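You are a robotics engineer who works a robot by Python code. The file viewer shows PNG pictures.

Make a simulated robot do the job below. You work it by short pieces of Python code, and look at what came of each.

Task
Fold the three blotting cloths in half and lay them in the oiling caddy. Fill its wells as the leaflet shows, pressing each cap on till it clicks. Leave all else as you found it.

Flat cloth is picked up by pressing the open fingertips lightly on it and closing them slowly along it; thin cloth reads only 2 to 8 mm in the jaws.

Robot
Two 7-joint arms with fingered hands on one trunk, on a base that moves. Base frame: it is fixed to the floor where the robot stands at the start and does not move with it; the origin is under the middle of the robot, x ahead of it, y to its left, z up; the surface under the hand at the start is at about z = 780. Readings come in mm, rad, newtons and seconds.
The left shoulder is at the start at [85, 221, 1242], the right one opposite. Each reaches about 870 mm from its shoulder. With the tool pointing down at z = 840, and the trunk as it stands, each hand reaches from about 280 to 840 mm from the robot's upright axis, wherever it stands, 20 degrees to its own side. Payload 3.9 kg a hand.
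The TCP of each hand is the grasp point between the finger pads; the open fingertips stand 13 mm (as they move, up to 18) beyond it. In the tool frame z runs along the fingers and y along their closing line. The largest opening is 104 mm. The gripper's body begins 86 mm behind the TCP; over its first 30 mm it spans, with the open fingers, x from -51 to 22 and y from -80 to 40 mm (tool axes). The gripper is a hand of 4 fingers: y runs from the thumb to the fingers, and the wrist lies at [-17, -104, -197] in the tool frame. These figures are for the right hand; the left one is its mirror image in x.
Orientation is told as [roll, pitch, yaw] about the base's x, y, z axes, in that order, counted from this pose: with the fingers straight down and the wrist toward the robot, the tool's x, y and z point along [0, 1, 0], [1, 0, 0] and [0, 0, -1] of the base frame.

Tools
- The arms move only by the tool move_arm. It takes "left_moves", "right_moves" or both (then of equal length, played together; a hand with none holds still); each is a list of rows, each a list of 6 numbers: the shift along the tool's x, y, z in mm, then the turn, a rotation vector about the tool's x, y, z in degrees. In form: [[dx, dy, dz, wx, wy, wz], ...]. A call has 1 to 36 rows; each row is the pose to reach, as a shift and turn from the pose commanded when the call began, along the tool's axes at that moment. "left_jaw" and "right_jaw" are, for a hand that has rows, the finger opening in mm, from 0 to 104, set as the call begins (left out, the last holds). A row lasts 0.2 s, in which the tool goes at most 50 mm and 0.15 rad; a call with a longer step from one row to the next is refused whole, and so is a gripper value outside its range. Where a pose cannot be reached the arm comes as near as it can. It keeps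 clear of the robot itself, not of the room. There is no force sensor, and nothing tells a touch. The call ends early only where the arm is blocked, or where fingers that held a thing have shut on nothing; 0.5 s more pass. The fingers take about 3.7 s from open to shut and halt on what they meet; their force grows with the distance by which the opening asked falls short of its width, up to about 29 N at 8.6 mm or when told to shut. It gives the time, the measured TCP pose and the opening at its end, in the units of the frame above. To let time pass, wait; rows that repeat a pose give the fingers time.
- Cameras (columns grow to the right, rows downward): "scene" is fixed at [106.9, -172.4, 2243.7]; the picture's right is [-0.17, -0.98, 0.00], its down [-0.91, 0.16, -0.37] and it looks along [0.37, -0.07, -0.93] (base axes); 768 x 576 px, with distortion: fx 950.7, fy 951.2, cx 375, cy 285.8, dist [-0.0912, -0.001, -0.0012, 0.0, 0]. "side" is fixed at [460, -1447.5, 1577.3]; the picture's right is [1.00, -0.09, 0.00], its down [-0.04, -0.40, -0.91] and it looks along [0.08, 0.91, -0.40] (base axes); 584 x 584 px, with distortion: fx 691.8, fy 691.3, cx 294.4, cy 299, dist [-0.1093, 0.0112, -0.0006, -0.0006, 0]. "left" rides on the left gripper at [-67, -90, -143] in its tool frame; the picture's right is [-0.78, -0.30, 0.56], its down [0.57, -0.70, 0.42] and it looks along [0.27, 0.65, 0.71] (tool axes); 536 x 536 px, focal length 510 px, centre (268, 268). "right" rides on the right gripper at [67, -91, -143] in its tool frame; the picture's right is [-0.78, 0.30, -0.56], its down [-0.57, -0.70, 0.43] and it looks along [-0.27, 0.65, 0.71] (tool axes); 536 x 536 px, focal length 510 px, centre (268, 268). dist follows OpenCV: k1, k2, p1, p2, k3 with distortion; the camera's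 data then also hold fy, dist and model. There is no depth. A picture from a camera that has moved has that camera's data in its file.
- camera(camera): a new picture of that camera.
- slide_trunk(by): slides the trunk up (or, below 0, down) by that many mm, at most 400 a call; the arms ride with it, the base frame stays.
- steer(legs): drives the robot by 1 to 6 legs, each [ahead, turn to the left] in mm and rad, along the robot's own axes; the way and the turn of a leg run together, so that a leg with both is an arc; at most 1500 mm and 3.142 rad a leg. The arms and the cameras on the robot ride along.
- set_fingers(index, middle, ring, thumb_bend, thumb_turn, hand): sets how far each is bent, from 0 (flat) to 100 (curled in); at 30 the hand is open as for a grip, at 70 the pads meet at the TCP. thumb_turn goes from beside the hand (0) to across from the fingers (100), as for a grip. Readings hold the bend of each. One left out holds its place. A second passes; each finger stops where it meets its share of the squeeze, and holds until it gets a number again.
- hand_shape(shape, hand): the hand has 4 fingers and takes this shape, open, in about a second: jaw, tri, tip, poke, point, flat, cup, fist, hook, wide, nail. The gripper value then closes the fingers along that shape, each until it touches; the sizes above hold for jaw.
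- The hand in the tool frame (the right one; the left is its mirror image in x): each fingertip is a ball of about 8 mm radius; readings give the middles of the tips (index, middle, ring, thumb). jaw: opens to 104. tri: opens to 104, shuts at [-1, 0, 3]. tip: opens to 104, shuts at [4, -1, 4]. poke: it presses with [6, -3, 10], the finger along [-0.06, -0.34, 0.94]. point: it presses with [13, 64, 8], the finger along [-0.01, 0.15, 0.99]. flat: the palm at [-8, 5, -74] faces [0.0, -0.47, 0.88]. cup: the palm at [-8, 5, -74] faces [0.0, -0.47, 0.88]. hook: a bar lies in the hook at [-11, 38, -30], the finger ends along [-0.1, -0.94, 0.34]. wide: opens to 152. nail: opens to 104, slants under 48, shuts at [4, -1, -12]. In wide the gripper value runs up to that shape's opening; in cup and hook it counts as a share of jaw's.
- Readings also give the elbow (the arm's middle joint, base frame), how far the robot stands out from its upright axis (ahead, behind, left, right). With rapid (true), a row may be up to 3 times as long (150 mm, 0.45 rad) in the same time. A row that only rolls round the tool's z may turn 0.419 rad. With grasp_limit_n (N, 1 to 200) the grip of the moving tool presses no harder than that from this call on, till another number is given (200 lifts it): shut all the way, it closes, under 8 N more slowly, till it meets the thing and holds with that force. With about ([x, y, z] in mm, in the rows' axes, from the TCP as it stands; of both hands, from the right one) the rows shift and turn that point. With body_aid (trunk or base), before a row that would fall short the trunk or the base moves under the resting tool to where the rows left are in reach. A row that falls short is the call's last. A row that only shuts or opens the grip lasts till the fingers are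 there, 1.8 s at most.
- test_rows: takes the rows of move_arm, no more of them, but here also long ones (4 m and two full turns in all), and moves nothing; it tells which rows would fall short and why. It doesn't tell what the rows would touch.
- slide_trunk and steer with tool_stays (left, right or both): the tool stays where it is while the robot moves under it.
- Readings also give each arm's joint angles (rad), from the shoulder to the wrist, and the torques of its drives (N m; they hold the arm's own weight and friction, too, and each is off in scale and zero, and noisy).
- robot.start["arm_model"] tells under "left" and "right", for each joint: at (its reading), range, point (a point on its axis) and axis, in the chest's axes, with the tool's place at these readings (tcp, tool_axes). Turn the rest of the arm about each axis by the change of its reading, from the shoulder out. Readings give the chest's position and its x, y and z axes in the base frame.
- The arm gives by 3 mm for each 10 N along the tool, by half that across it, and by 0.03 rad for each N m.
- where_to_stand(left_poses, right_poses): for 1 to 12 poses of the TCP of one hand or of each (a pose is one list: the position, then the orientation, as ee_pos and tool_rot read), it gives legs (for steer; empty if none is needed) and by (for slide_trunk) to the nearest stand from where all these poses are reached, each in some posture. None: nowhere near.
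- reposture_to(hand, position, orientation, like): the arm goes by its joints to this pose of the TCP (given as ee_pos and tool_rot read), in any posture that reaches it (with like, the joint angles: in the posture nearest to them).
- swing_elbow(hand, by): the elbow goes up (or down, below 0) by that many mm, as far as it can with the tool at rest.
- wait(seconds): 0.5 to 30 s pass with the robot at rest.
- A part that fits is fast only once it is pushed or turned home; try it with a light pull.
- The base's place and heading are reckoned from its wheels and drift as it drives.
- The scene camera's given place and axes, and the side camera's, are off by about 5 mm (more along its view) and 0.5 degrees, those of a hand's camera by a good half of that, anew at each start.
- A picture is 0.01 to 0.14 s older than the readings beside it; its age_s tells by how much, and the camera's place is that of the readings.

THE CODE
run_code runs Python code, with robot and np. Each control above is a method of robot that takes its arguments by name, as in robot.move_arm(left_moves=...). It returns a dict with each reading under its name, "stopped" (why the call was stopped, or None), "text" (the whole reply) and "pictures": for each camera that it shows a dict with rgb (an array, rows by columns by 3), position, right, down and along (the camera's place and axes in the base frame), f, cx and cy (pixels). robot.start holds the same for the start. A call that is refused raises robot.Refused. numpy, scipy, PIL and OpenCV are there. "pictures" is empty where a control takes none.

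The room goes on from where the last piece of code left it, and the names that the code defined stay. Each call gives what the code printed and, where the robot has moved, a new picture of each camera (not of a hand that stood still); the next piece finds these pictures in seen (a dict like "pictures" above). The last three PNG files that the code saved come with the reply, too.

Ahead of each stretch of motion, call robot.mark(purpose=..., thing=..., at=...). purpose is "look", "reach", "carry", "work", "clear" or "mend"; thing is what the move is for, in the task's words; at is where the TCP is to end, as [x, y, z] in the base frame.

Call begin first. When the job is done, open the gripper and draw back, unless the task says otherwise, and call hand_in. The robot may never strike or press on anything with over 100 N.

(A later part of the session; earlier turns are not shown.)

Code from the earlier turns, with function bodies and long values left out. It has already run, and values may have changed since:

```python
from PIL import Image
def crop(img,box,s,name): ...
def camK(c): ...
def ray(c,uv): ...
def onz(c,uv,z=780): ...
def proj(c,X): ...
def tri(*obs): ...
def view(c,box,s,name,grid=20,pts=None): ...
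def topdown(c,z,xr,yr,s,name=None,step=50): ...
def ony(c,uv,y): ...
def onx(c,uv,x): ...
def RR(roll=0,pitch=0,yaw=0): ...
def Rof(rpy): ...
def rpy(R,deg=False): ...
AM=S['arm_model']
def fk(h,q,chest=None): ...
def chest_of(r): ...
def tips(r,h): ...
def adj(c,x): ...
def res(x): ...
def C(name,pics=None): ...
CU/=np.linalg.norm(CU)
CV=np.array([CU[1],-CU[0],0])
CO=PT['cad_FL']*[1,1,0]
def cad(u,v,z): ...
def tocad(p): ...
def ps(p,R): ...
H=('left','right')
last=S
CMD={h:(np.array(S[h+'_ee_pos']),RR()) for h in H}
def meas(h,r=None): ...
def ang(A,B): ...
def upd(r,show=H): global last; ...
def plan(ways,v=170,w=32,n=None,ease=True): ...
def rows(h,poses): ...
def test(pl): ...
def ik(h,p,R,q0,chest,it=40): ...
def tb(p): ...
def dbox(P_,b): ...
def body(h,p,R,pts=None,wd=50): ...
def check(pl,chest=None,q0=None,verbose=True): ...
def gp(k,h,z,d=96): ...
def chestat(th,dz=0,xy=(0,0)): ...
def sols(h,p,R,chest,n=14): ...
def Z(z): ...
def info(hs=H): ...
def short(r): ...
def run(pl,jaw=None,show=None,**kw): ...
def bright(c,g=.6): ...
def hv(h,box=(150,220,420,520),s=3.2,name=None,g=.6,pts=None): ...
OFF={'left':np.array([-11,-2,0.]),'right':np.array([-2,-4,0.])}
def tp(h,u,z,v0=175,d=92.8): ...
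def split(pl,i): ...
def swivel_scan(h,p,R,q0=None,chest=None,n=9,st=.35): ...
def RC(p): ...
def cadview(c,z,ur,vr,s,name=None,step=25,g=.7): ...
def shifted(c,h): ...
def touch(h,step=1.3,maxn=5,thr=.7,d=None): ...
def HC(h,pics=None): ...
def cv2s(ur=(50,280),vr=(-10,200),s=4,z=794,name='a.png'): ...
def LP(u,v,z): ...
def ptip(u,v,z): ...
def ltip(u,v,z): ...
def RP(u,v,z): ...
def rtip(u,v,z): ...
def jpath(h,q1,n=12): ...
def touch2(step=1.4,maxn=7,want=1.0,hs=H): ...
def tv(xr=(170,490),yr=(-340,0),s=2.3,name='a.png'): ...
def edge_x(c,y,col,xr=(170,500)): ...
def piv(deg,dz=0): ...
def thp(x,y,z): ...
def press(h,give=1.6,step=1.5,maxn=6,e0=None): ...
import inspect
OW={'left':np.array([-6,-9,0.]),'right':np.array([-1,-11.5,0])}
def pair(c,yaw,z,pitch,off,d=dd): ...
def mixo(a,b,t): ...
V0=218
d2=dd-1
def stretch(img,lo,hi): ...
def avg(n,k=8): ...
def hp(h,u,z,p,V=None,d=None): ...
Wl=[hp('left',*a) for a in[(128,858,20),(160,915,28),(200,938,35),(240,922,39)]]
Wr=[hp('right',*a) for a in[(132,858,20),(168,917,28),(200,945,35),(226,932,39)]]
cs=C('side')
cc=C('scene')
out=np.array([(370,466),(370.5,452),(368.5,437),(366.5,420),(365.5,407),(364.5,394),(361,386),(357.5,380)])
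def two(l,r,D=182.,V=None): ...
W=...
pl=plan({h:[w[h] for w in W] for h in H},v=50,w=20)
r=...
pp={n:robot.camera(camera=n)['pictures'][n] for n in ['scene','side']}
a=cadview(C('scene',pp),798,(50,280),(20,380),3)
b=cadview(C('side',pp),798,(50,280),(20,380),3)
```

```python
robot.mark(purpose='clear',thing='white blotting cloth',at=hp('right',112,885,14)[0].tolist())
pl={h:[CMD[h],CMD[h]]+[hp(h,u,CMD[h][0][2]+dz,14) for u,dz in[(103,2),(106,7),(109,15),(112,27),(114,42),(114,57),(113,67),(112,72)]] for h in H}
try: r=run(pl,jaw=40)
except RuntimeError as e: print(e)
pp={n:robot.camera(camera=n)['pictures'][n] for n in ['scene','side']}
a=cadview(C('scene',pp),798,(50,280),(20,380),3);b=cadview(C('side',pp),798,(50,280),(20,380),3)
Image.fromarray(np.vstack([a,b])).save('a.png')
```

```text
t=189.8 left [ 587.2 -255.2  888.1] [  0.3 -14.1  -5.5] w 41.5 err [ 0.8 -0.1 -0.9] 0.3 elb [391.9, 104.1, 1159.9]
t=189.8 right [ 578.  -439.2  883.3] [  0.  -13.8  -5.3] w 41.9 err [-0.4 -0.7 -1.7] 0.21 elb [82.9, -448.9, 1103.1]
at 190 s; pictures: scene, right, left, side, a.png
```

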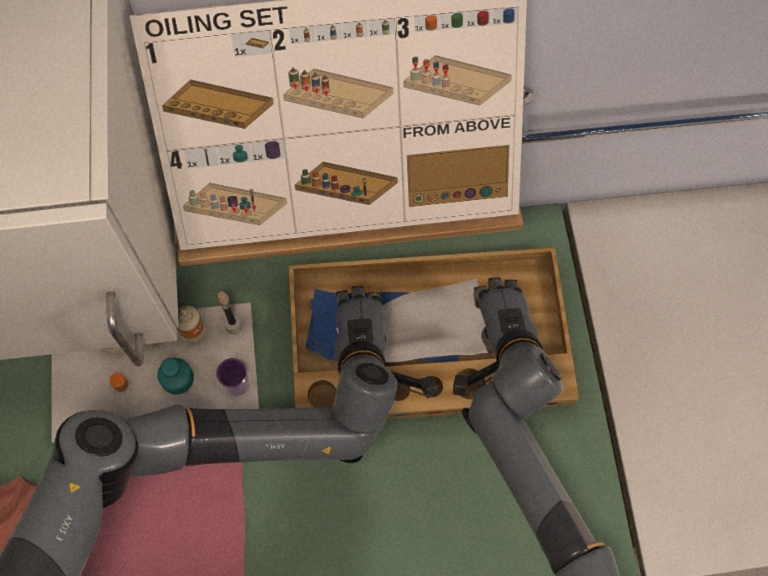

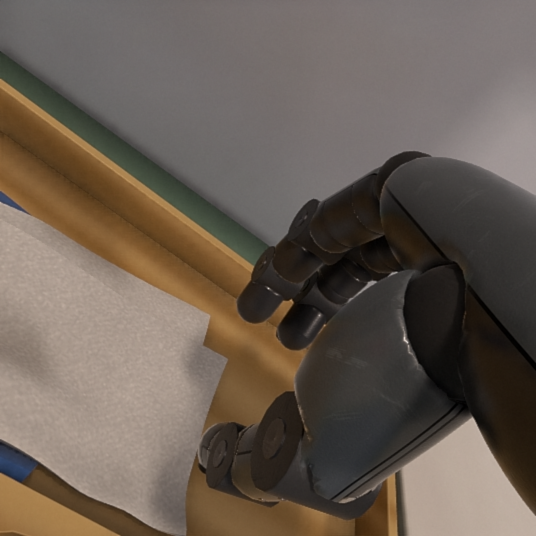

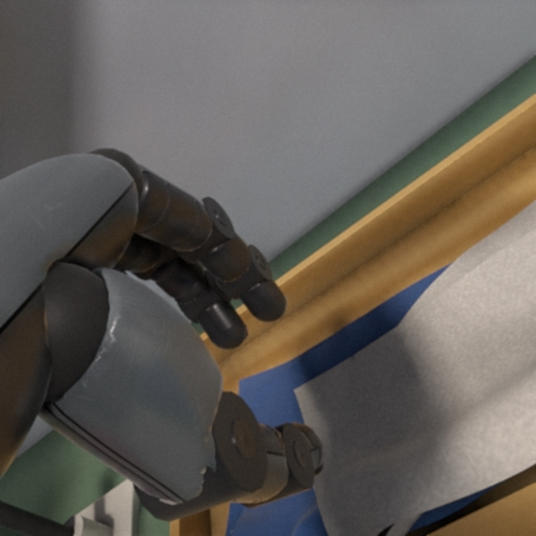

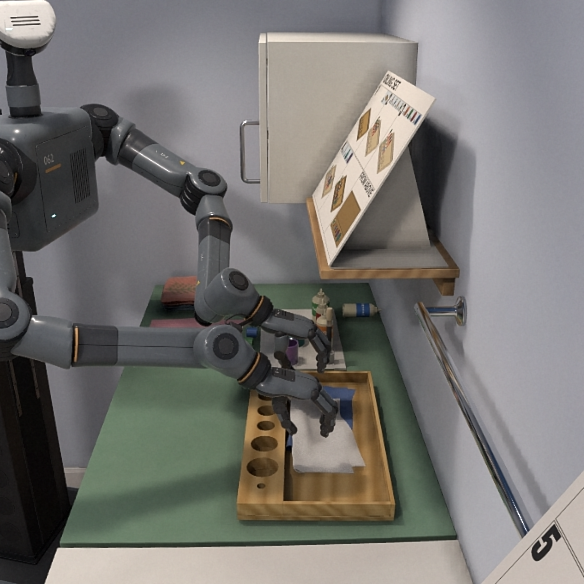

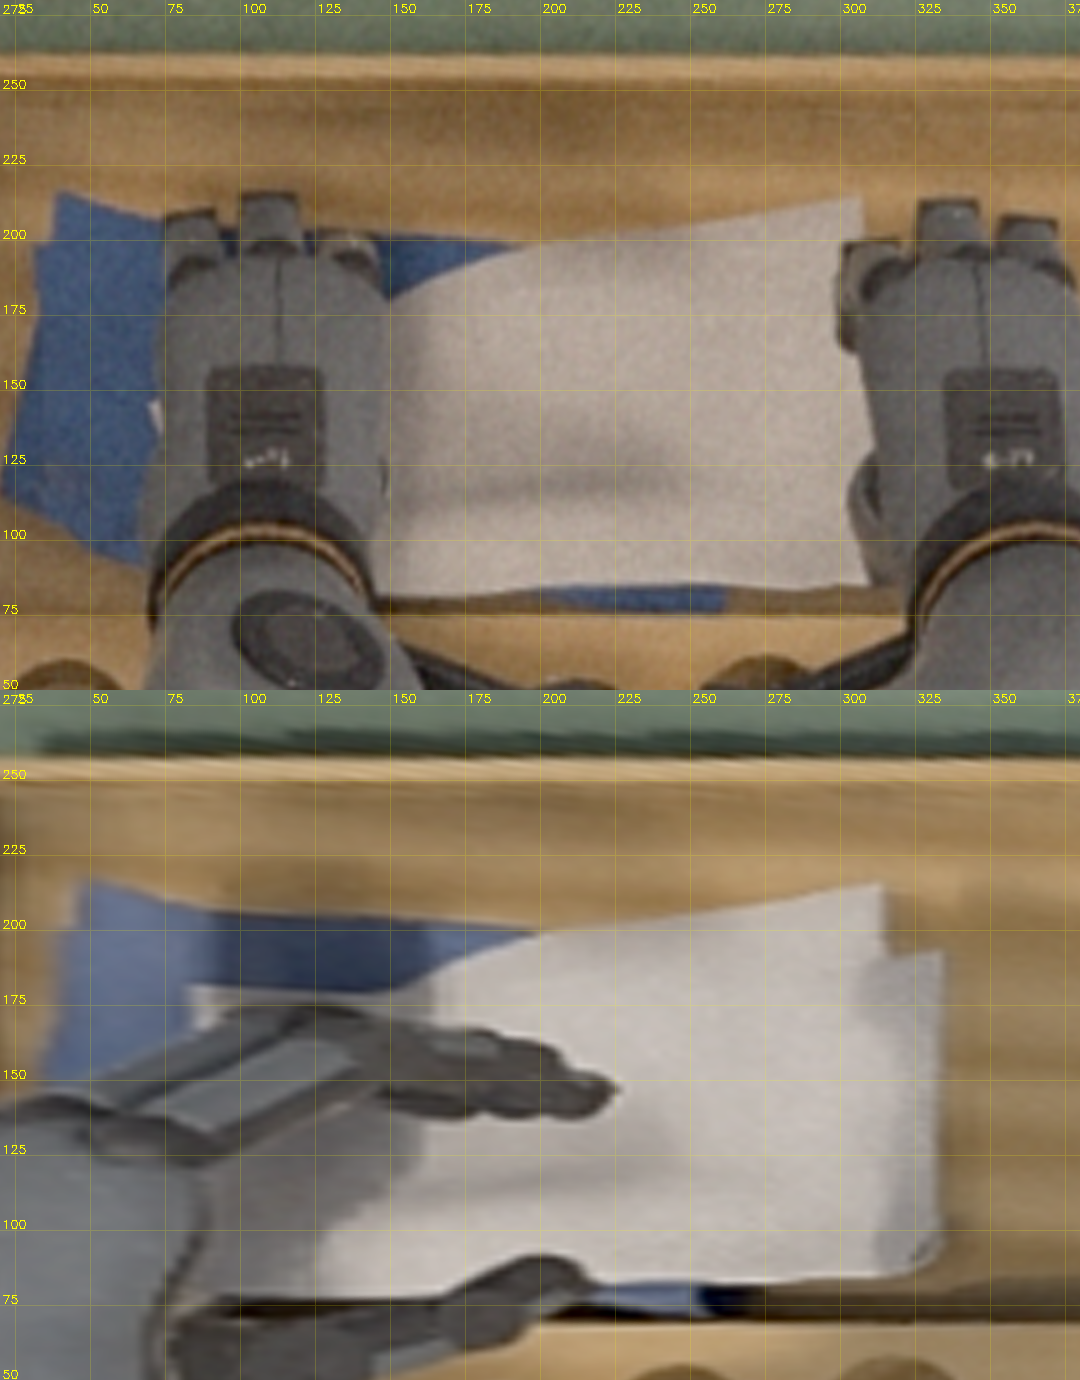

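```python
A={n:avg(n,4) for n in ['scene','side','left']}
cs=C('side',A);cc=C('scene',A)
a=cadview(cc,816.5,(-20,280),(-20,460),2.2);b=cadview(cs,816.5,(-20,280),(-20,460),2.2)
Image.fromarray(np.vstack([a,b])).save('a.png')
view(bright(A['left'],.7),(200,260,536,536),3.4,'b.png')
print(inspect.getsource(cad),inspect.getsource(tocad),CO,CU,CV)
print(last['left_joint angles'])
```

```text
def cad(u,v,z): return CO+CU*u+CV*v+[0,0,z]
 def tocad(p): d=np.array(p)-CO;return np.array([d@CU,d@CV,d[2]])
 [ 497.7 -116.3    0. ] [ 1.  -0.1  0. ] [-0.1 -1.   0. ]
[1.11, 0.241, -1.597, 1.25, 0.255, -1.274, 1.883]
at 190 s; pictures: a.png, b.png
```

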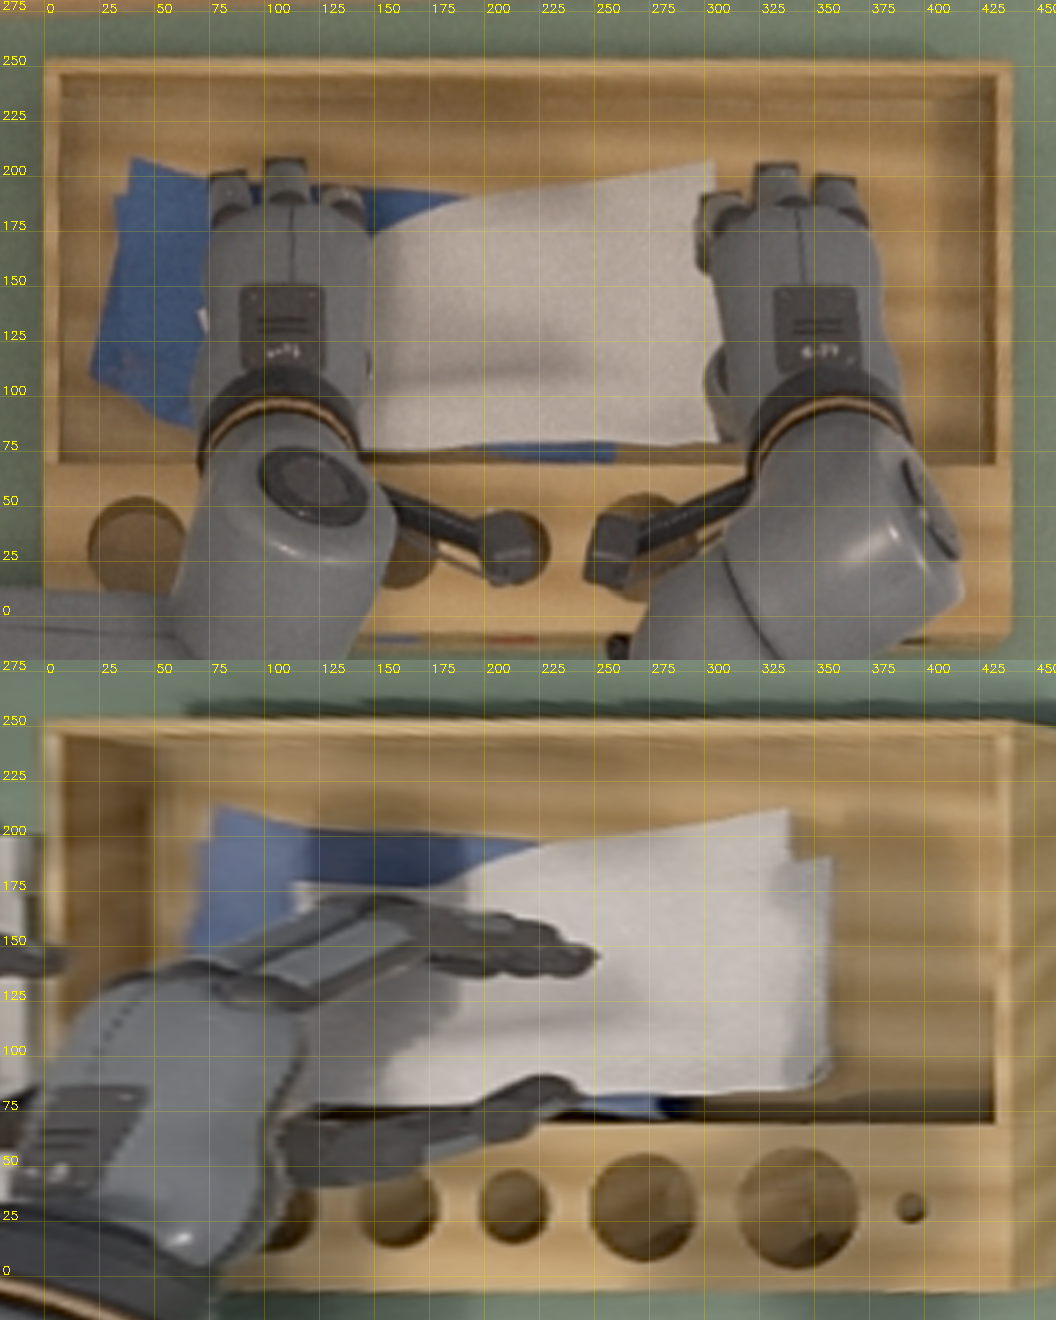

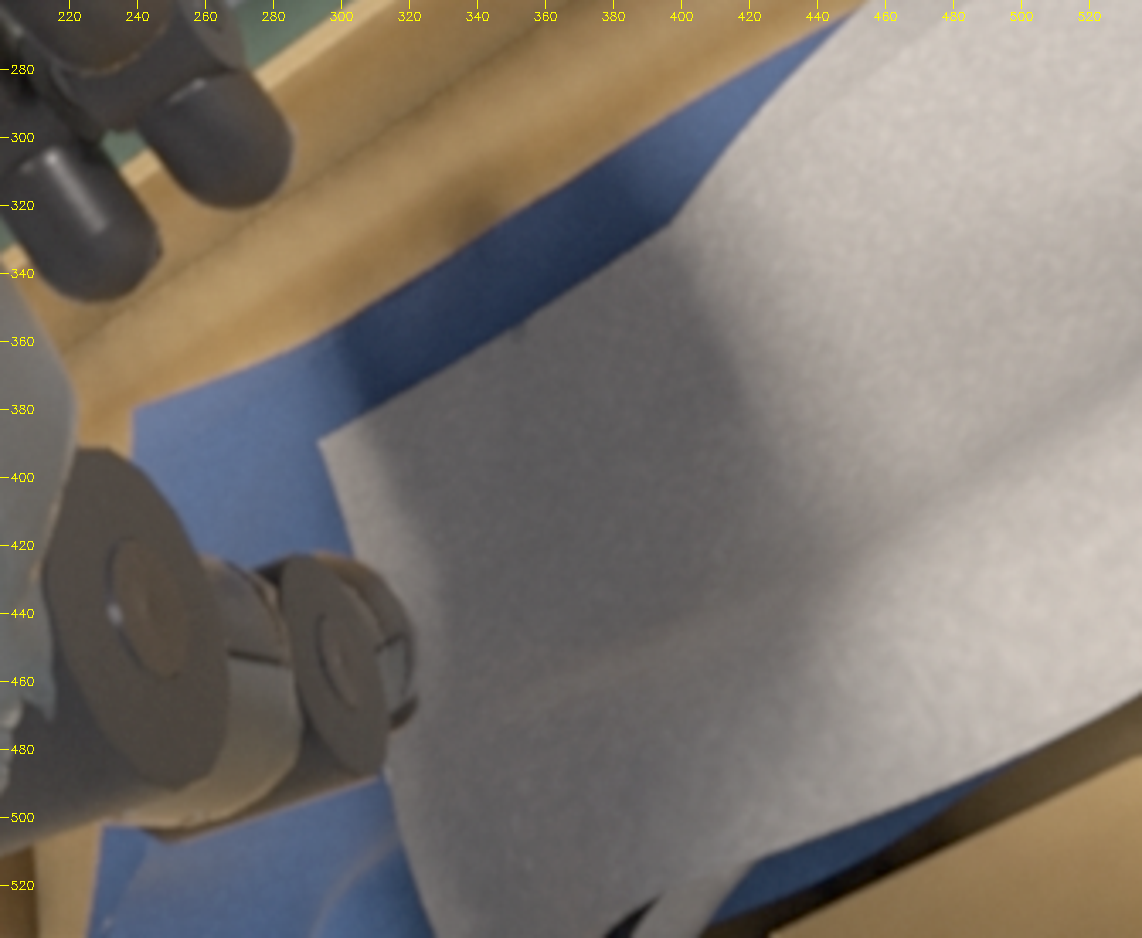

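```python
CO=CO-6.8*CU
print(AM['left']['range'])
cP=np.array([349.8,107.5,0]);YP=-4.1
eP=np.array([np.cos(np.radians(YP)),np.sin(np.radians(YP)),0]);fP=np.array([-eP[1],eP[0],0])
for th,dz in[(-16.9,50),(-16.9,100),(0,50),(0,100),(10,50)]:
    ch=chestat(th,dz);print('--- heading',th,'dz',dz)
    for h in H:
        p=cP+fP*(93 if h=='left' else -93)+Z(794)-eP*7
        swivel_scan(h,p,RR(0,-1,YP),q0=[0.21,0.57,-1.36,1.97,-0.35,-1.42,1.58] if h=='left' else [-0.37,0.63,-0.68,2.11,-0.27,-0.93,0.86],chest=ch,n=4,st=.5)
        print()
```

```text
[[-1.15192, 2.96706], [-0.40143, 2.56563], [-2.56563, 2.56563], [0.03491, 2.51327], [-2.86234, 2.86234], [-2.00713, 2.00713], [-3.00197, 3.00197]]
--- heading -16.9 dz 50
-3 [ 302.  430. 1259.] [0.8, 1.5, -2.2, 2.2, -0.6, -1.1, 2.5] 0.1 {'lwall': -3, 'shirts': 44}
-2 [ 266.  449. 1249.] [0.4, 1.5, -1.9, 2.2, -0.6, -1.0, 2.4] 0.1 {'lwall': -20, 'shirts': 44}
-1 [ 232.  462. 1239.] [0.1, 1.5, -1.5, 2.2, -0.6, -1.0, 2.2] 0.0 {'lwall': -31, 'shirts': 44}
0 [ 193.  471. 1225.] [-0.2, 1.5, -1.2, 2.2, -0.6, -0.9, 2.1] 0.0 {'lwall': -38, 'shirts': 44}
1 [ 141.  473. 1205.] [-0.5, 1.3, -0.9, 2.2, -0.6, -0.8, 1.9] 0.0 {'lwall': -38, 'shirts': 44}
2 [  77.  461. 1178.] [-0.7, 1.1, -0.6, 2.2, -0.6, -0.8, 1.7] 0.0 {'lwall': -22, 'shirts': 44}
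3 [  11.  425. 1148.] [-0.8, 0.8, -0.5, 2.2, -0.5, -0.7, 1.3] 0.0 {'lwall': 17, 'shirts': 44}

-3 [ 162. -328. 1057.] [0.6, 0.3, -1.8, 1.8, -0.1, -1.4, 1.8] 0.0 {}
-2 [  89. -310. 1018.] [0.3, 0.3, -1.6, 1.7, -0.3, -1.4, 1.5] 0.0 {}
-1 [  18. -268.  998.] [0.1, 0.2, -1.4, 1.7, -0.5, -1.3, 1.3] 0.0 {}
0 [ -43. -207. 1000.] [-0.2, 0.1, -1.2, 1.7, -0.7, -1.1, 1.0] 0.0 {}
1 [ -84. -134. 1025.] [-0.5, -0.1, -1.0, 1.6, -0.9, -0.9, 0.8] 0.0 {}
2 [ -99.  -62. 1069.] [-0.7, -0.3, -0.9, 1.6, -1.0, -0.7, 0.6] 0.0 {}
3 [ -98.  -45. 1083.] [-0.8, -0.4, -0.9, 1.6, -1.1, -0.7, 0.5] 0.2 {}

--- heading -16.9 dz 100
-3 [ 322.  407. 1271.] [0.7, 1.3, -2.3, 2.0, -0.6, -1.1, 2.6] 0.0 {'lwall': 18, 'shirts': 44}
-2 [ 279.  434. 1261.] [0.4, 1.4, -1.9, 2.0, -0.6, -1.0, 2.4] 0.2 {'lwall': -5, 'shirts': 44}
-1 [ 236.  451. 1249.] [0.1, 1.4, -1.6, 2.0, -0.7, -0.9, 2.3] 0.0 {'lwall': -20, 'shirts': 44}
0 [ 188.  460. 1235.] [-0.2, 1.3, -1.2, 2.0, -0.7, -0.9, 2.1] 0.0 {'lwall': -27, 'shirts': 44}
1 [ 131.  459. 1215.] [-0.4, 1.2, -0.9, 2.0, -0.7, -0.8, 1.9] 0.0 {'lwall': -23, 'shirts': 44}
2 [  66.  440. 1192.] [-0.6, 1.0, -0.7, 2.0, -0.6, -0.7, 1.7] 0.0 {'lwall': 0, 'shirts': 44}
3 [   5.  400. 1167.] [-0.8, 0.7, -0.5, 2.0, -0.6, -0.6, 1.3] 0.0 {'lwall': 42, 'shirts': 44}

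-3 [ 154. -315. 1097.] [0.6, 0.3, -1.8, 1.6, -0.2, -1.3, 1.8] 0.0 {}
-2 [  83. -299. 1063.] [0.3, 0.3, -1.6, 1.6, -0.4, -1.2, 1.6] 0.0 {}
-1 [  16. -260. 1047.] [0.0, 0.2, -1.3, 1.5, -0.6, -1.1, 1.3] 0.0 {}
0 [ -40. -201. 1050.] [-0.2, 0.0, -1.1, 1.5, -0.8, -1.0, 1.1] 0.0 {}
1 [ -75. -132. 1073.] [-0.5, -0.2, -0.9, 1.5, -1.0, -0.8, 0.9] 0.0 {}
2 [ -85.  -65. 1112.] [-0.7, -0.4, -0.8, 1.4, -1.1, -0.6, 0.7] 0.0 {}
3 [ -84.  -57. 1118.] [-0.7, -0.4, -0.8, 1.4, -1.1, -0.6, 0.7] 0.2 {}

--- heading 0 dz 50
-3 [ 236.  464. 1238.] [1.0, 1.2, -2.2, 2.1, -0.4, -1.0, 2.3] 0.0 {'lwall': -33, 'shirts': 44}
-2 [ 188.  482. 1213.] [0.7, 1.3, -1.9, 2.1, -0.4, -0.9, 2.1] 0.2 {'lwall': -49, 'shirts': 44}
-1 [ 141.  489. 1188.] [0.4, 1.3, -1.6, 2.1, -0.4, -0.9, 1.9] 0.0 {'lwall': -53, 'shirts': 44}
0 [  92.  485. 1160.] [0.1, 1.2, -1.2, 2.1, -0.4, -0.9, 1.7] 0.0 {'lwall': -46, 'shirts': 44}
1 [  37.  465. 1128.] [-0.2, 1.1, -1.0, 2.1, -0.4, -0.8, 1.4] 0.0 {'lwall': -24, 'shirts': 44}
2 [ -19.  425. 1095.] [-0.4, 0.9, -0.7, 2.1, -0.3, -0.8, 1.1] 0.0 {'lwall': 18, 'shirts': 44}
3 [ -66.  362. 1066.] [-0.5, 0.6, -0.6, 2.1, -0.3, -0.8, 0.7] 0.0 {'shirts': 44}

-3 [ 208. -334. 1052.] [0.5, 0.5, -1.6, 1.9, -0.2, -1.5, 1.9] 0.0 {}
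-2 [ 131. -324. 1020.] [0.2, 0.5, -1.4, 1.9, -0.4, -1.4, 1.6] 0.0 {}
-1 [  54. -291. 1004.] [-0.1, 0.3, -1.2, 1.8, -0.6, -1.3, 1.4] 0.0 {}
0 [ -16. -236. 1007.] [-0.3, 0.1, -1.0, 1.8, -0.8, -1.2, 1.1] 0.0 {}
1 [ -67. -165. 1033.] [-0.6, -0.1, -0.9, 1.8, -0.9, -1.0, 0.9] 0.0 {}
2 [ -90.  -90. 1077.] [-0.8, -0.3, -0.8, 1.7, -1.1, -0.7, 0.7] 0.0 {}
3 [ -91.  -72. 1089.] [-0.9, -0.4, -0.8, 1.7, -1.1, -0.7, 0.7] 0.1 {}

--- heading 0 dz 100
-3 [ 254.  442. 1257.] [0.9, 1.1, -2.3, 2.0, -0.5, -1.0, 2.4] 0.0 {'lwall': -12, 'shirts': 44}
-2 [ 201.  465. 1233.] [0.7, 1.2, -1.9, 2.0, -0.5, -0.9, 2.2] 0.0 {'lwall': -33, 'shirts': 44}
-1 [ 148.  474. 1209.] [0.4, 1.2, -1.6, 2.0, -0.5, -0.9, 2.0] 0.0 {'lwall': -38, 'shirts': 44}
0 [  94.  469. 1183.] [0.1, 1.1, -1.3, 2.0, -0.5, -0.8, 1.7] 0.0 {'lwall': -31, 'shirts': 44}
1 [  38.  448. 1154.] [-0.2, 1.0, -1.0, 1.9, -0.4, -0.8, 1.5] 0.0 {'lwall': -7, 'shirts': 44}
2 [ -16.  407. 1127.] [-0.4, 0.8, -0.8, 1.9, -0.4, -0.7, 1.1] 0.0 {'lwall': 36, 'shirts': 44}
3 [ -59.  348. 1104.] [-0.5, 0.5, -0.6, 1.9, -0.3, -0.7, 0.8] 0.0 {'shirts': 44}

-3 [ 198. -323. 1092.] [0.4, 0.5, -1.7, 1.8, -0.3, -1.4, 1.9] 0.0 {}
-2 [ 124. -314. 1065.] [0.2, 0.4, -1.4, 1.7, -0.5, -1.3, 1.7] 0.0 {}
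-1 [  50. -282. 1052.] [-0.1, 0.3, -1.2, 1.7, -0.6, -1.2, 1.4] 0.0 {}
0 [ -14. -229. 1057.] [-0.3, 0.1, -1.0, 1.6, -0.8, -1.0, 1.2] 0.0 {}
1 [ -59. -160. 1080.] [-0.6, -0.1, -0.8, 1.6, -1.0, -0.8, 1.0] 0.0 {}
2 [ -75.  -87. 1119.] [-0.8, -0.4, -0.6, 1.6, -1.2, -0.6, 0.8] 0.0 {}
3 [ -76.  -79. 1124.] [-0.8, -0.4, -0.6, 1.6, -1.2, -0.6, 0.8] 0.1 {}

--- heading 10 dz 50
-3 [ 204.  469. 1231.] [1.1, 1.0, -2.2, 2.1, -0.3, -0.9, 2.2] 0.0 {'lwall': -36, 'shirts': 44}
-2 [ 151.  486. 1196.] [0.8, 1.1, -1.9, 2.1, -0.3, -0.9, 1.9] 0.0 {'lwall': -51, 'shirts': 44}
-1 [  99.  488. 1162.] [0.5, 1.1, -1.6, 2.1, -0.3, -0.9, 1.7] 0.0 {'lwall': -50, 'shirts': 44}
0 [  47.  475. 1127.] [0.2, 1.1, -1.3, 2.1, -0.3, -0.9, 1.4] 0.1 {'lwall': -35, 'shirts': 44}
1 [  -5.  444. 1090.] [-0.0, 0.9, -1.0, 2.1, -0.2, -0.9, 1.2] 0.0 {'lwall': -1, 'shirts': 44}
2 [ -54.  391. 1057.] [-0.3, 0.7, -0.8, 2.1, -0.2, -0.9, 0.8] 0.0 {'lwall': 54, 'shirts': 44}
3 [ -88.  317. 1033.] [-0.4, 0.4, -0.6, 2.1, -0.2, -0.9, 0.5] 0.0 {'shirts': 44}

-3 [ 232. -334. 1054.] [0.3, 0.6, -1.6, 2.0, -0.3, -1.6, 1.9] 0.0 {}
-2 [ 155. -329. 1026.] [0.1, 0.6, -1.3, 2.0, -0.5, -1.5, 1.7] 0.0 {}
-1 [  75. -302. 1012.] [-0.2, 0.4, -1.1, 1.9, -0.7, -1.3, 1.4] 0.0 {}
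0 [   1. -251. 1017.] [-0.4, 0.2, -0.9, 1.9, -0.8, -1.2, 1.2] 0.0 {}
1 [ -55. -181. 1042.] [-0.7, -0.1, -0.8, 1.9, -1.0, -1.0, 1.0] 0.0 {}
2 [ -83. -104. 1085.] [-0.9, -0.3, -0.7, 1.8, -1.1, -0.7, 0.8] 0.0 {}
3 [ -85.  -88. 1096.] [-0.9, -0.4, -0.7, 1.8, -1.1, -0.7, 0.8] 0.1 {}
at 190 s; pictures: none, as the robot has not moved
```

```python
cs=C('side');cc=C('scene')
print('table far edge',onz(cs,(160,283.5)),onz(cs,(260,283.5)),onz(cs,(372,283)))
print(onz(cs,(245,319),781),onz(cs,(241,364),781),onz(cs,(131.5,364),781))
q0=last['left_joint angles']
swivel_scan('left',*CMD['left'],n=4,st=.4)
for p in [(500,0,890),(335,30,795)]:
    print(p);swivel_scan('left',np.array(p,float),RR(0,-1,-4),q0=[0.21,0.57,-1.36,1.97,-0.35,-1.42,1.58],n=3,st=.5)
```

```text
table far edge [234.4 491.3 780. ] [533.8 468.3 780. ] [870.1 446.8 780. ]
[482.9 221.9 781. ] [467.5 -23.  781. ] [210.6  -4.3 781. ]
-3 [ 398.   31. 1292.] [1.7, 0.1, -2.3, 1.3, 0.8, -1.0, 2.4] 0.0 {'cabinet': 51, 'handle': 19}
-2 [ 410.   64. 1252.] [1.5, 0.2, -2.0, 1.3, 0.6, -1.1, 2.2] 0.0 {'cabinet': 36, 'handle': 3}
-1 [ 408.   89. 1206.] [1.3, 0.3, -1.8, 1.3, 0.4, -1.2, 2.1] 0.0 {'cabinet': 40, 'handle': 11}
0 [ 392.  105. 1160.] [1.1, 0.2, -1.6, 1.3, 0.3, -1.3, 1.9] 0.0 {'handle': 45}
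1 [ 366.  110. 1118.] [0.9, 0.2, -1.4, 1.2, 0.1, -1.3, 1.7] 0.0 {}
2 [ 332.  104. 1084.] [0.8, 0.1, -1.1, 1.2, -0.2, -1.3, 1.5] 0.3 {}
3 [ 294.   89. 1061.] [0.6, -0.0, -0.9, 1.1, -0.4, -1.2, 1.4] 0.3 {}
(500, 0, 890)
-2 [ 370.  350. 1206.] [0.9, 1.1, -1.6, 2.2, 0.2, -1.3, 1.9] 0.0 {}
-1 [ 332.  361. 1151.] [0.6, 1.0, -1.3, 2.2, 0.1, -1.3, 1.7] 0.0 {}
0 [ 281.  353. 1093.] [0.3, 0.9, -1.0, 2.1, 0.0, -1.4, 1.5] 0.0 {}
1 [ 221.  322. 1041.] [0.1, 0.6, -0.8, 2.1, -0.1, -1.4, 1.2] 0.0 {}
2 [ 159.  266. 1006.] [-0.1, 0.3, -0.6, 2.1, -0.3, -1.4, 0.9] 0.0 {}
(335, 30, 795)
-2 [ 332.  349. 1138.] [0.6, 1.0, -1.9, 2.2, -0.3, -1.5, 2.2] 0.0 {}
-1 [ 272.  377. 1107.] [0.3, 1.0, -1.6, 2.2, -0.4, -1.4, 2.0] 0.0 {'lwall': 51}
0 [ 202.  386. 1080.] [0.0, 0.9, -1.3, 2.1, -0.5, -1.3, 1.8] 0.0 {'lwall': 45}
1 [ 123.  375. 1058.] [-0.3, 0.7, -1.1, 2.1, -0.6, -1.2, 1.5] 0.0 {}
2 [  41.  337. 1048.] [-0.5, 0.5, -0.9, 2.1, -0.7, -1.1, 1.3] 0.0 {}
at 190 s; pictures: none, as the robot has not moved
```

```python
pR0=cP-fP*93-eP*7+np.array([-1,-11.5,0])
RP_=RR(0,-1.2,YP)
ways={'right':[(np.array([470,-330,915.]),RR(0,-9,-5)),(np.array([365,-120,880.]),RR(0,-3,-4.5)),(pR0+Z(835)+[0,-12,0],RP_),(pR0+Z(810),RP_)],
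      'left':[(np.array([555,-150,915.]),RR(0,-9,-5)),(np.array([515,0,915.]),RR(0,-2,-4.5)),(np.array([505,45,905.]),RP_),(np.array([500,50,900.]),RP_)]}
pl=plan(ways,v=190)
q0={'left':[0.6,-0.0,-0.9,1.1,-0.4,-1.2,1.4],'right':last['right_joint angles']}
check(pl,q0=q0)
print(last['right_joint angles'])
```

```text
right N 17 ikerr 0.2 q [0.06, 0.24, -1.34, 1.79, -0.51, -1.31, 1.23] elb [  15.5 -279.   998.5] {}
left N 17 ikerr 0.2 q [-0.1, 0.56, -0.58, 2.18, -0.14, -1.36, 0.97] elb [ 166.1  329.3 1031.1] {'handle': (61, 11)}
arm-arm (6, 0)
[0.433, 0.798, -0.719, 1.492, 0.408, -0.578, 0.644]
at 190 s; pictures: none, as the robot has not moved
```

```python
robot.mark(purpose='reach',thing='pink blotting cloth',at=(pR0+Z(810)).tolist())
r=upd(robot.swing_elbow(hand='left',by=-95))
a,b=split(pl,9)
r=run(a,jaw=86)
check(b)
if last['left_elbow'][2]<1120: r=run(b)
pp={n:robot.camera(camera=n)['pictures'][n] for n in ['scene','side']}
a=topdown(C('side',pp),781,(180,520),(-60,260),2.0,step=25);b_=topdown(C('scene',pp),781,(180,520),(-60,260),2.0,step=25)
Image.fromarray(np.hstack([b_,a])).save('a.png')
```

```text
t=191.1 left [ 586.4 -255.3  887.8] [  0.1 -13.8  -5.3] w 41.5 err [ 0.  -0.2 -1.2] 0.25 elb [307.0, 94.1, 1068.0]
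t=191.1 right [ 577.9 -439.5  882.6] [  0.  -13.8  -5.3] w 41.9 err [-0.5 -1.  -2.4] 0.21 elb [82.9, -448.9, 1103.1]
t=193.5 right [ 403.7 -215.1  899. ] [-0.  -5.6 -5. ] w 84.9 err [ 0.6 -1.2 -2.2] 0.27 elb [-9.9, -409.9, 1054.0]
t=193.5 left [530.8 -58.9 914. ] [ 0.1 -5.  -4.8] w 84.9 err [ 1.  -0.7 -1. ] 0.15 elb [259.9, 274.1, 1036.0]
right N 8 ikerr 0.2 q [0.06, 0.23, -1.34, 1.79, -0.51, -1.31, 1.23] elb [  16.1 -279.4  998. ] {}
left N 8 ikerr 0.1 q [-0.02, 0.75, -0.68, 2.2, -0.06, -1.35, 1.15] elb [ 201.5  362.4 1060.5] {'handle': (61, 2), 'lwall': (69, 7)}
arm-arm (63, 0)
t=195.5 right [335.3   4.3 808.7] [ 0.  -1.1 -4.2] w 84.9 err [ 0.1  0.6 -1.3] 0.14 elb [16.8, -279.1, 998.8]
t=195.5 left [500.4  50.5 899.4] [ 0.2 -1.4 -4. ] w 84.9 err [ 0.4  0.5 -0.6] 0.3 elb [201.0, 361.0, 1058.9]
at 196 s; pictures: scene, right, left, side, a.png
```

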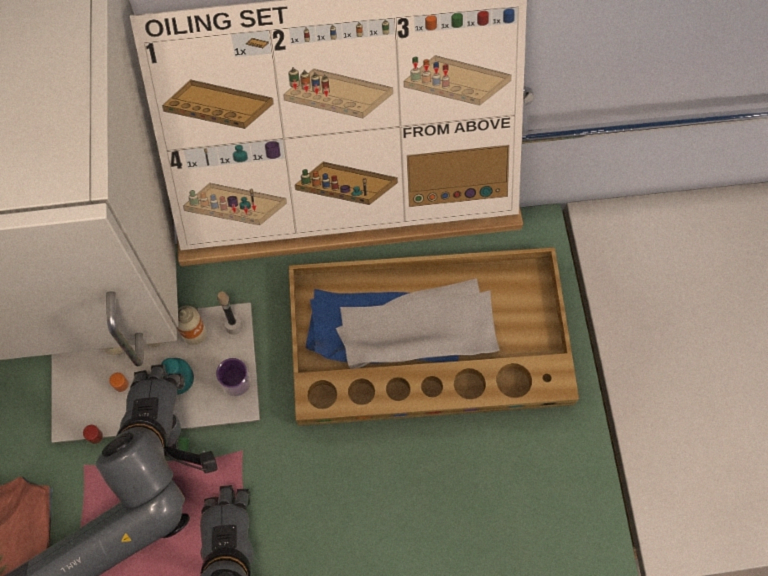

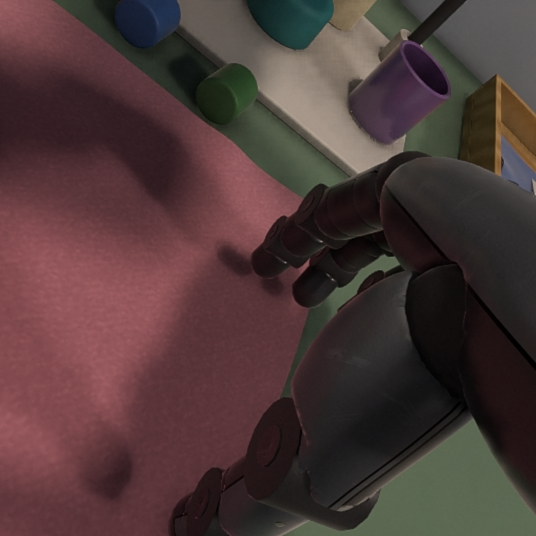

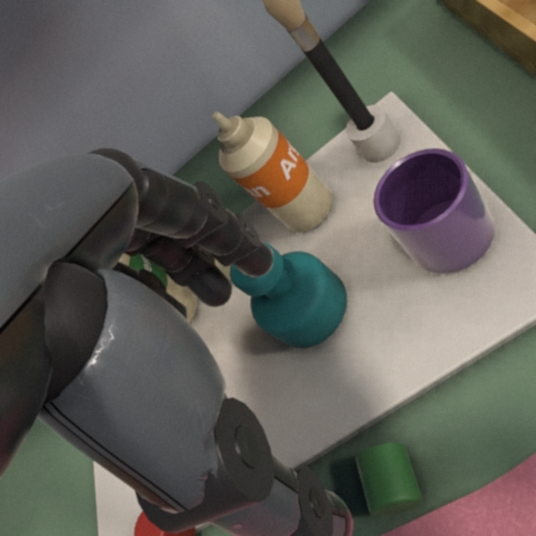

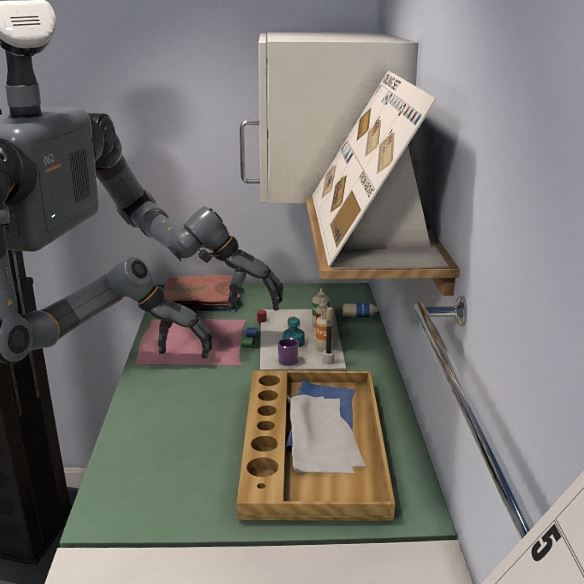

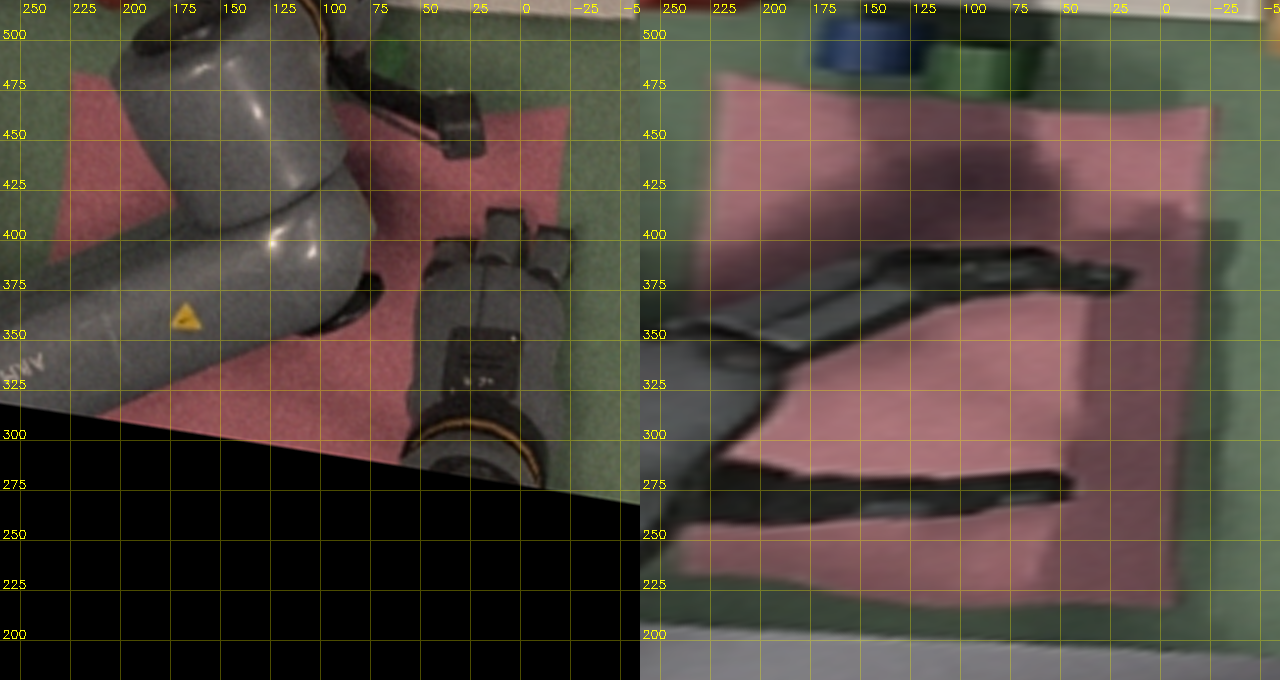

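```python
P6=dict(seen)
T=tips(last,'right');print(T)
cs=C('side')
view(bright(seen['side'],.8),(125,310,255,375),9,'a.png',pts=proj(cs,T+[1,11.5,0]))
b=topdown(HC('right'),782,(240,520),(-60,200),3,step=25);Image.fromarray(b).save('b.png')
view(bright(seen['right'],.6),(90,0,290,140),5,'c.png')
```

```text
[[386.6  12.3 805.5]
 [385.8 -10.2 806.4]
 [383.8 -33.7 810.1]
 [283.    7.9 804.6]]
at 196 s; pictures: a.png, b.png, c.png
```

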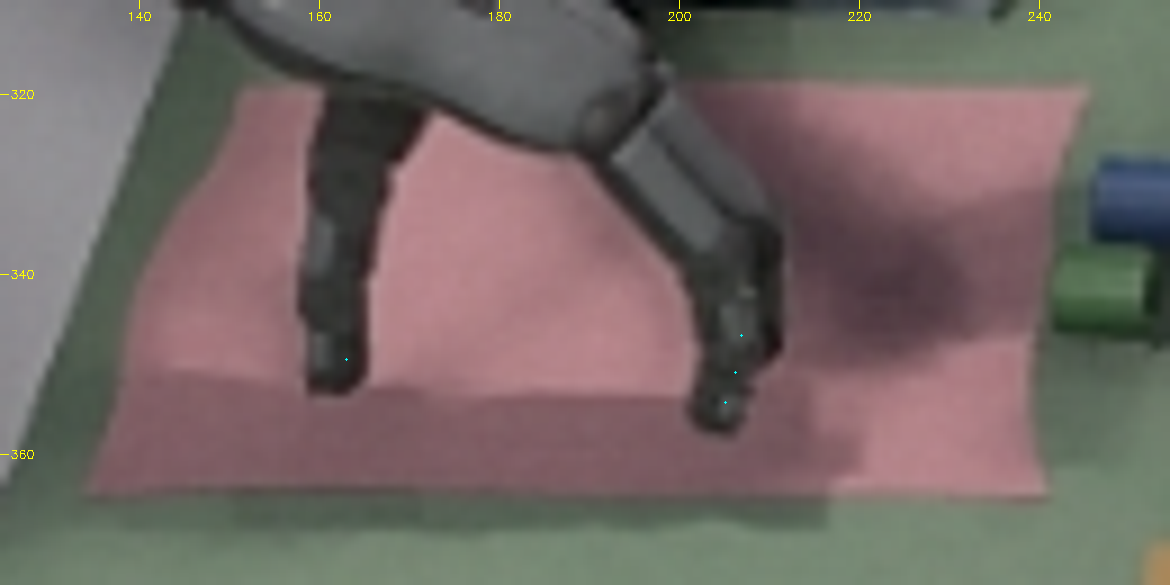

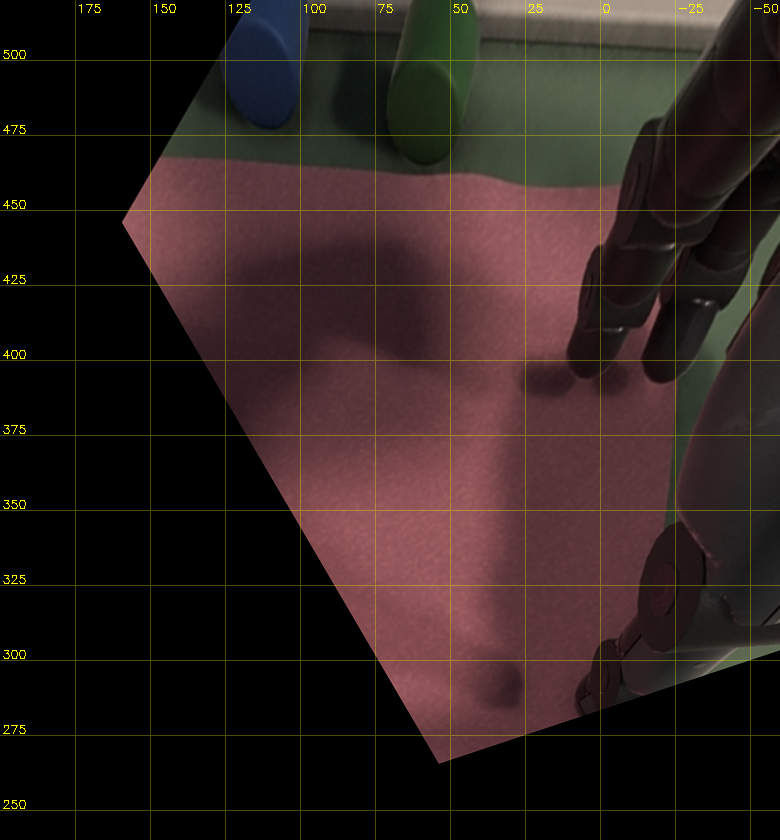

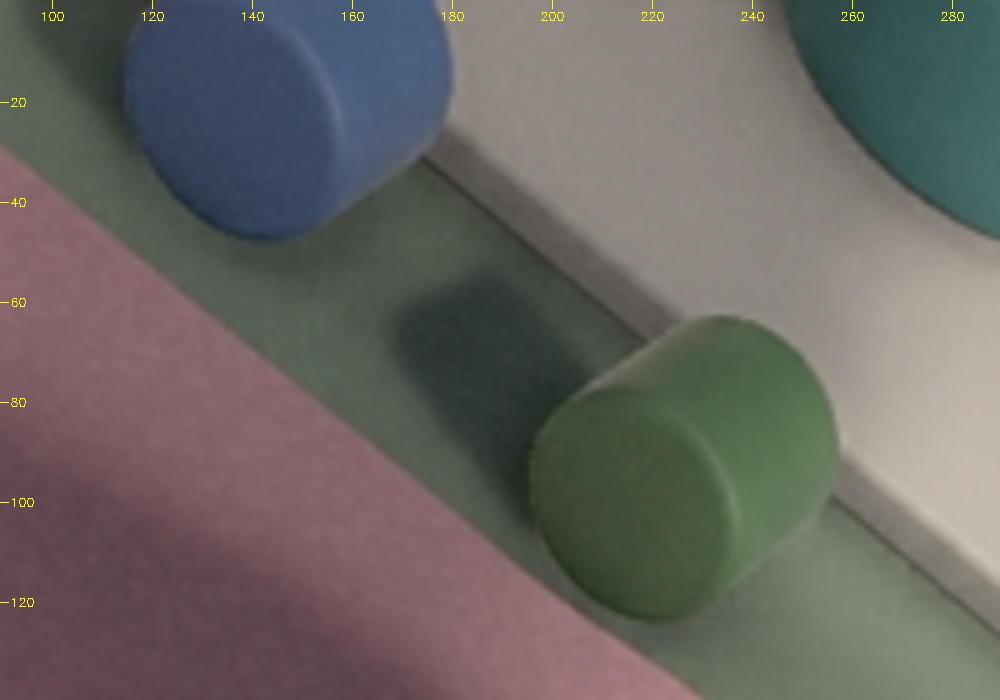

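```python
p=(CMD['right'][0]-eP*3.5)*[1,1,0]+Z(793)
robot.mark(purpose='reach',thing='pink blotting cloth',at=p.tolist())
r=run(plan({'right':[(p+Z(7),RP_),(p,RP_)]},v=28))
info(['right']);print(tips(last,'right'))
```

```text
t=196.9 right [332.2   3.6 792.3] [ 0.1 -1.1 -4.3] w 84.9 err [ 0.5 -0.4 -0.7] 0.25 elb [14.2, -280.1, 999.0]
right [[11.7, 50.5, 4.2], [-10.8, 51.4, 3.3], [-34.4, 51.2, -0.4], [-0.2, -52.5, 3.1]] [37.0, 37.0, 37.0, 38.0, 98.0] tq [5.5, -4.92, 1.5, 8.27, -0.85, 0.24, 0.07]
[[383.5  11.5 789.1]
 [382.7 -11.  790. ]
 [380.7 -34.5 793.6]
 [279.9   7.3 788.2]]
at 197 s; pictures: scene, right, side
```

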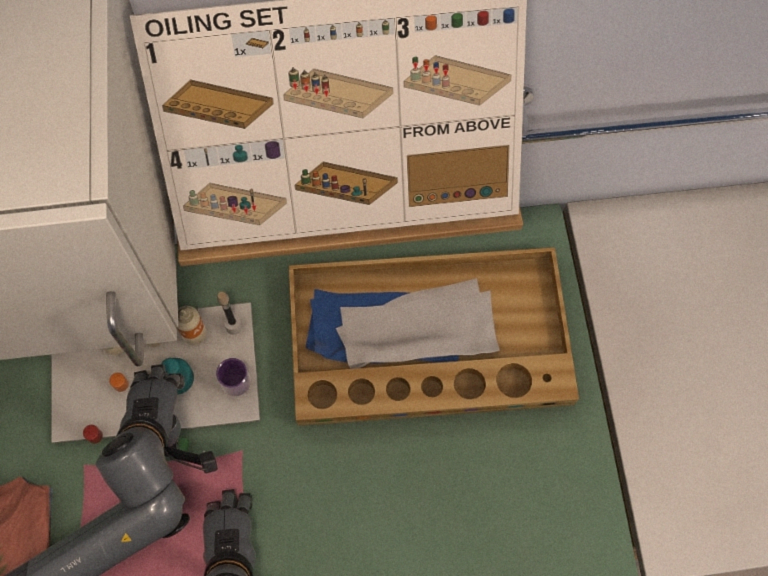

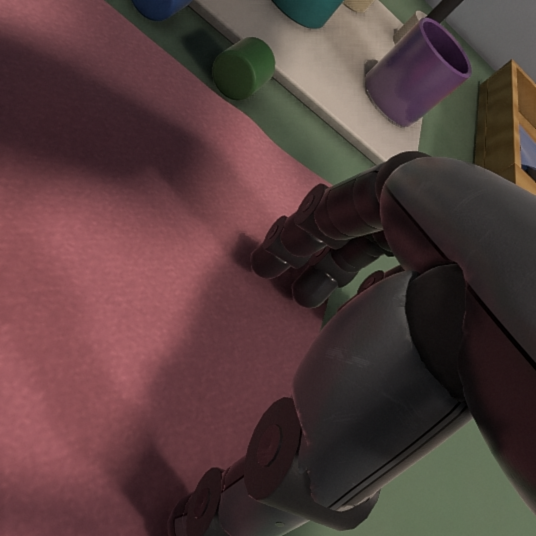

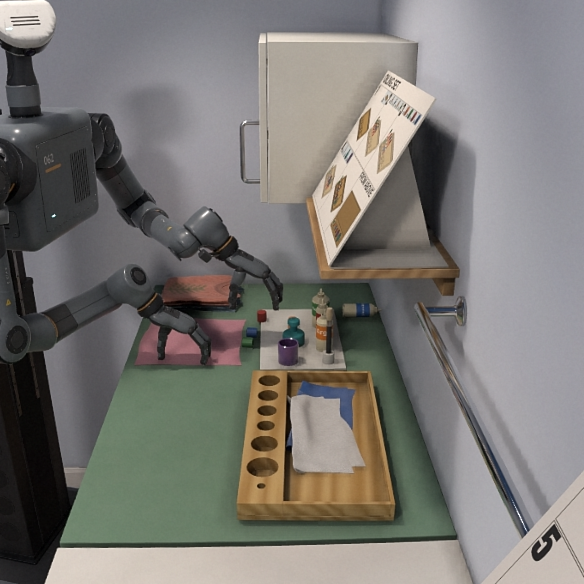

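```python
press('right',give=1.8,step=1.8,e0=-1.2)
info(['right']);print(tips(last,'right'),CMD['right'][0],rpy(meas('right')[1],True))
```

```text
right [332.4   3.7 791.6] 1.6 [4.96, -4.3, 1.2, 6.99, -0.62, 0.25, 0.11]
right [332.3   3.8 791.4] 3.2 [2.83, -3.76, 0.09, 6.08, -0.22, 0.24, 0.11]
right [[11.7, 50.5, 4.2], [-10.8, 51.4, 3.3], [-34.4, 51.2, -0.4], [-0.2, -52.5, 3.1]] [37.0, 37.0, 37.0, 38.0, 99.0] tq [2.83, -3.76, 0.09, 6.08, -0.22, 0.24, 0.11]
[[383.6  11.7 788.1]
 [382.8 -10.8 789. ]
 [380.8 -34.3 792.6]
 [280.    7.5 787.4]] [331.7   4.  789.4] [ 0.1 -1.  -4.3]
at 198 s; pictures: scene, side
```

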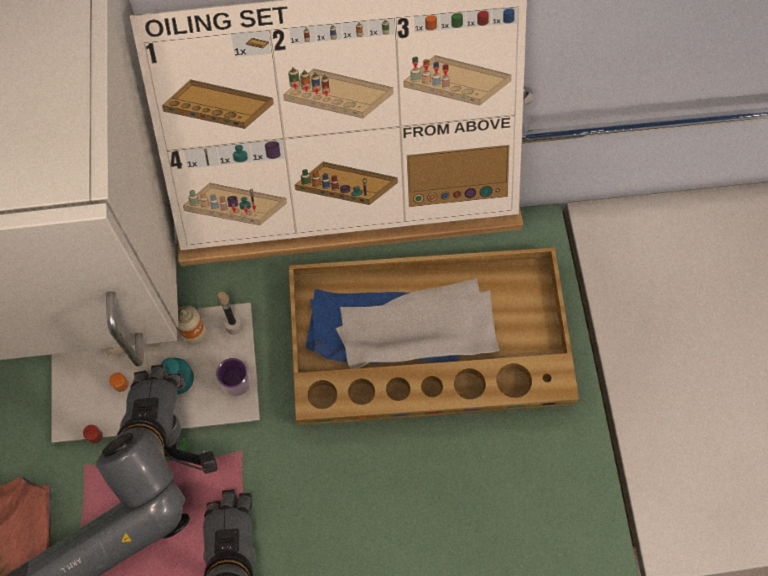

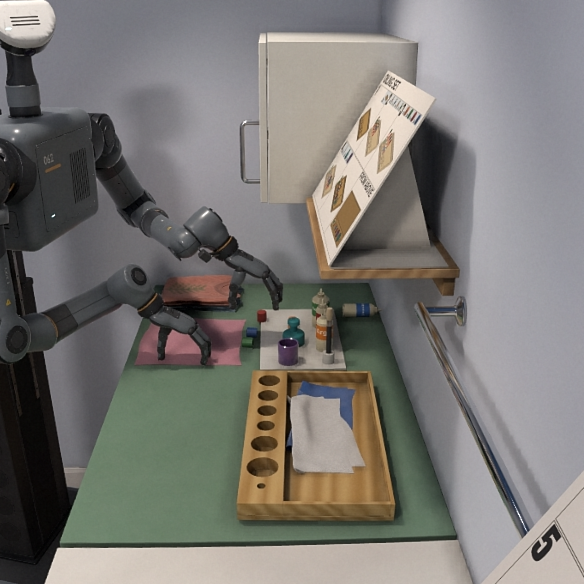

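```python
p0=CMD['right'][0]*[1,1,0]
pL=cP+fP*93-eP*7+[-20,-170,0]+OW['left']
ways={'right':[(p0+[-11,-45,790.0],RP_),(p0+[-17,-115,790.5],RP_),(p0+[-20,-170,790.9],RP_)],
      'left':[(np.array([470,58,897.]),RP_),(np.array([395,52,868.]),RP_),(pL+[4,4,818],RP_)]}
pl=plan(ways,v=80)
check(pl)
robot.mark(purpose='work',thing='pink blotting cloth',at=ways['right'][-1][0].tolist())
r=run(pl);info()
pp={n:robot.camera(camera=n)['pictures'][n] for n in ['scene','side']}
a=topdown(C('side',pp),781,(170,520),(-230,110),2.0,step=25);b_=topdown(C('scene',pp),781,(170,520),(-230,110),2.0,step=25)
Image.fromarray(np.hstack([b_,a])).save('a.png')
```

```text
right N 16 ikerr 0.3 q [-0.03, 0.75, -1.17, 2.05, -0.39, -1.03, 1.24] elb [ -46.1 -404.8 1055.5] {'table': (68, 0)}
left N 16 ikerr 0.2 q [-0.34, 0.67, -1.02, 2.17, -0.63, -1.27, 1.42] elb [  93.9  368.  1055. ] {'lwall': (52, 7)}
arm-arm (20, 15)
t=201.3 right [ 312.4 -162.9  793.1] [ 0.3 -1.2 -4.1] w 83.1 err [0.7 3.1 2.2] 0.29 elb [-44.9, -403.9, 1054.1]
t=201.3 left [327.9  26.  817. ] [ 0.1 -1.2 -4.1] w 84.9 err [ 0.4  0.2 -1. ] 0.12 elb [95.0, 367.8, 1053.9]
left [[-10.4, 50.8, 3.7], [10.6, 50.6, 3.8], [34.1, 51.6, 0.0], [0.7, -51.6, 2.9]] [37.0, 37.0, 37.0, 38.0, 99.0] tq [0.5, 0.69, 1.07, 8.15, -1.29, 0.24, -0.04]
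right [[11.7, 50.5, 4.2], [-10.5, 49.7, 4.2], [-34.4, 51.2, -0.4], [-1.9, -51.7, 1.4]] [37.0, 37.0, 37.0, 39.0, 99.0] tq [4.06, 4.21, 3.88, 4.53, -0.77, -0.45, -0.06]
at 201 s; pictures: scene, right, left, side, a.png
```

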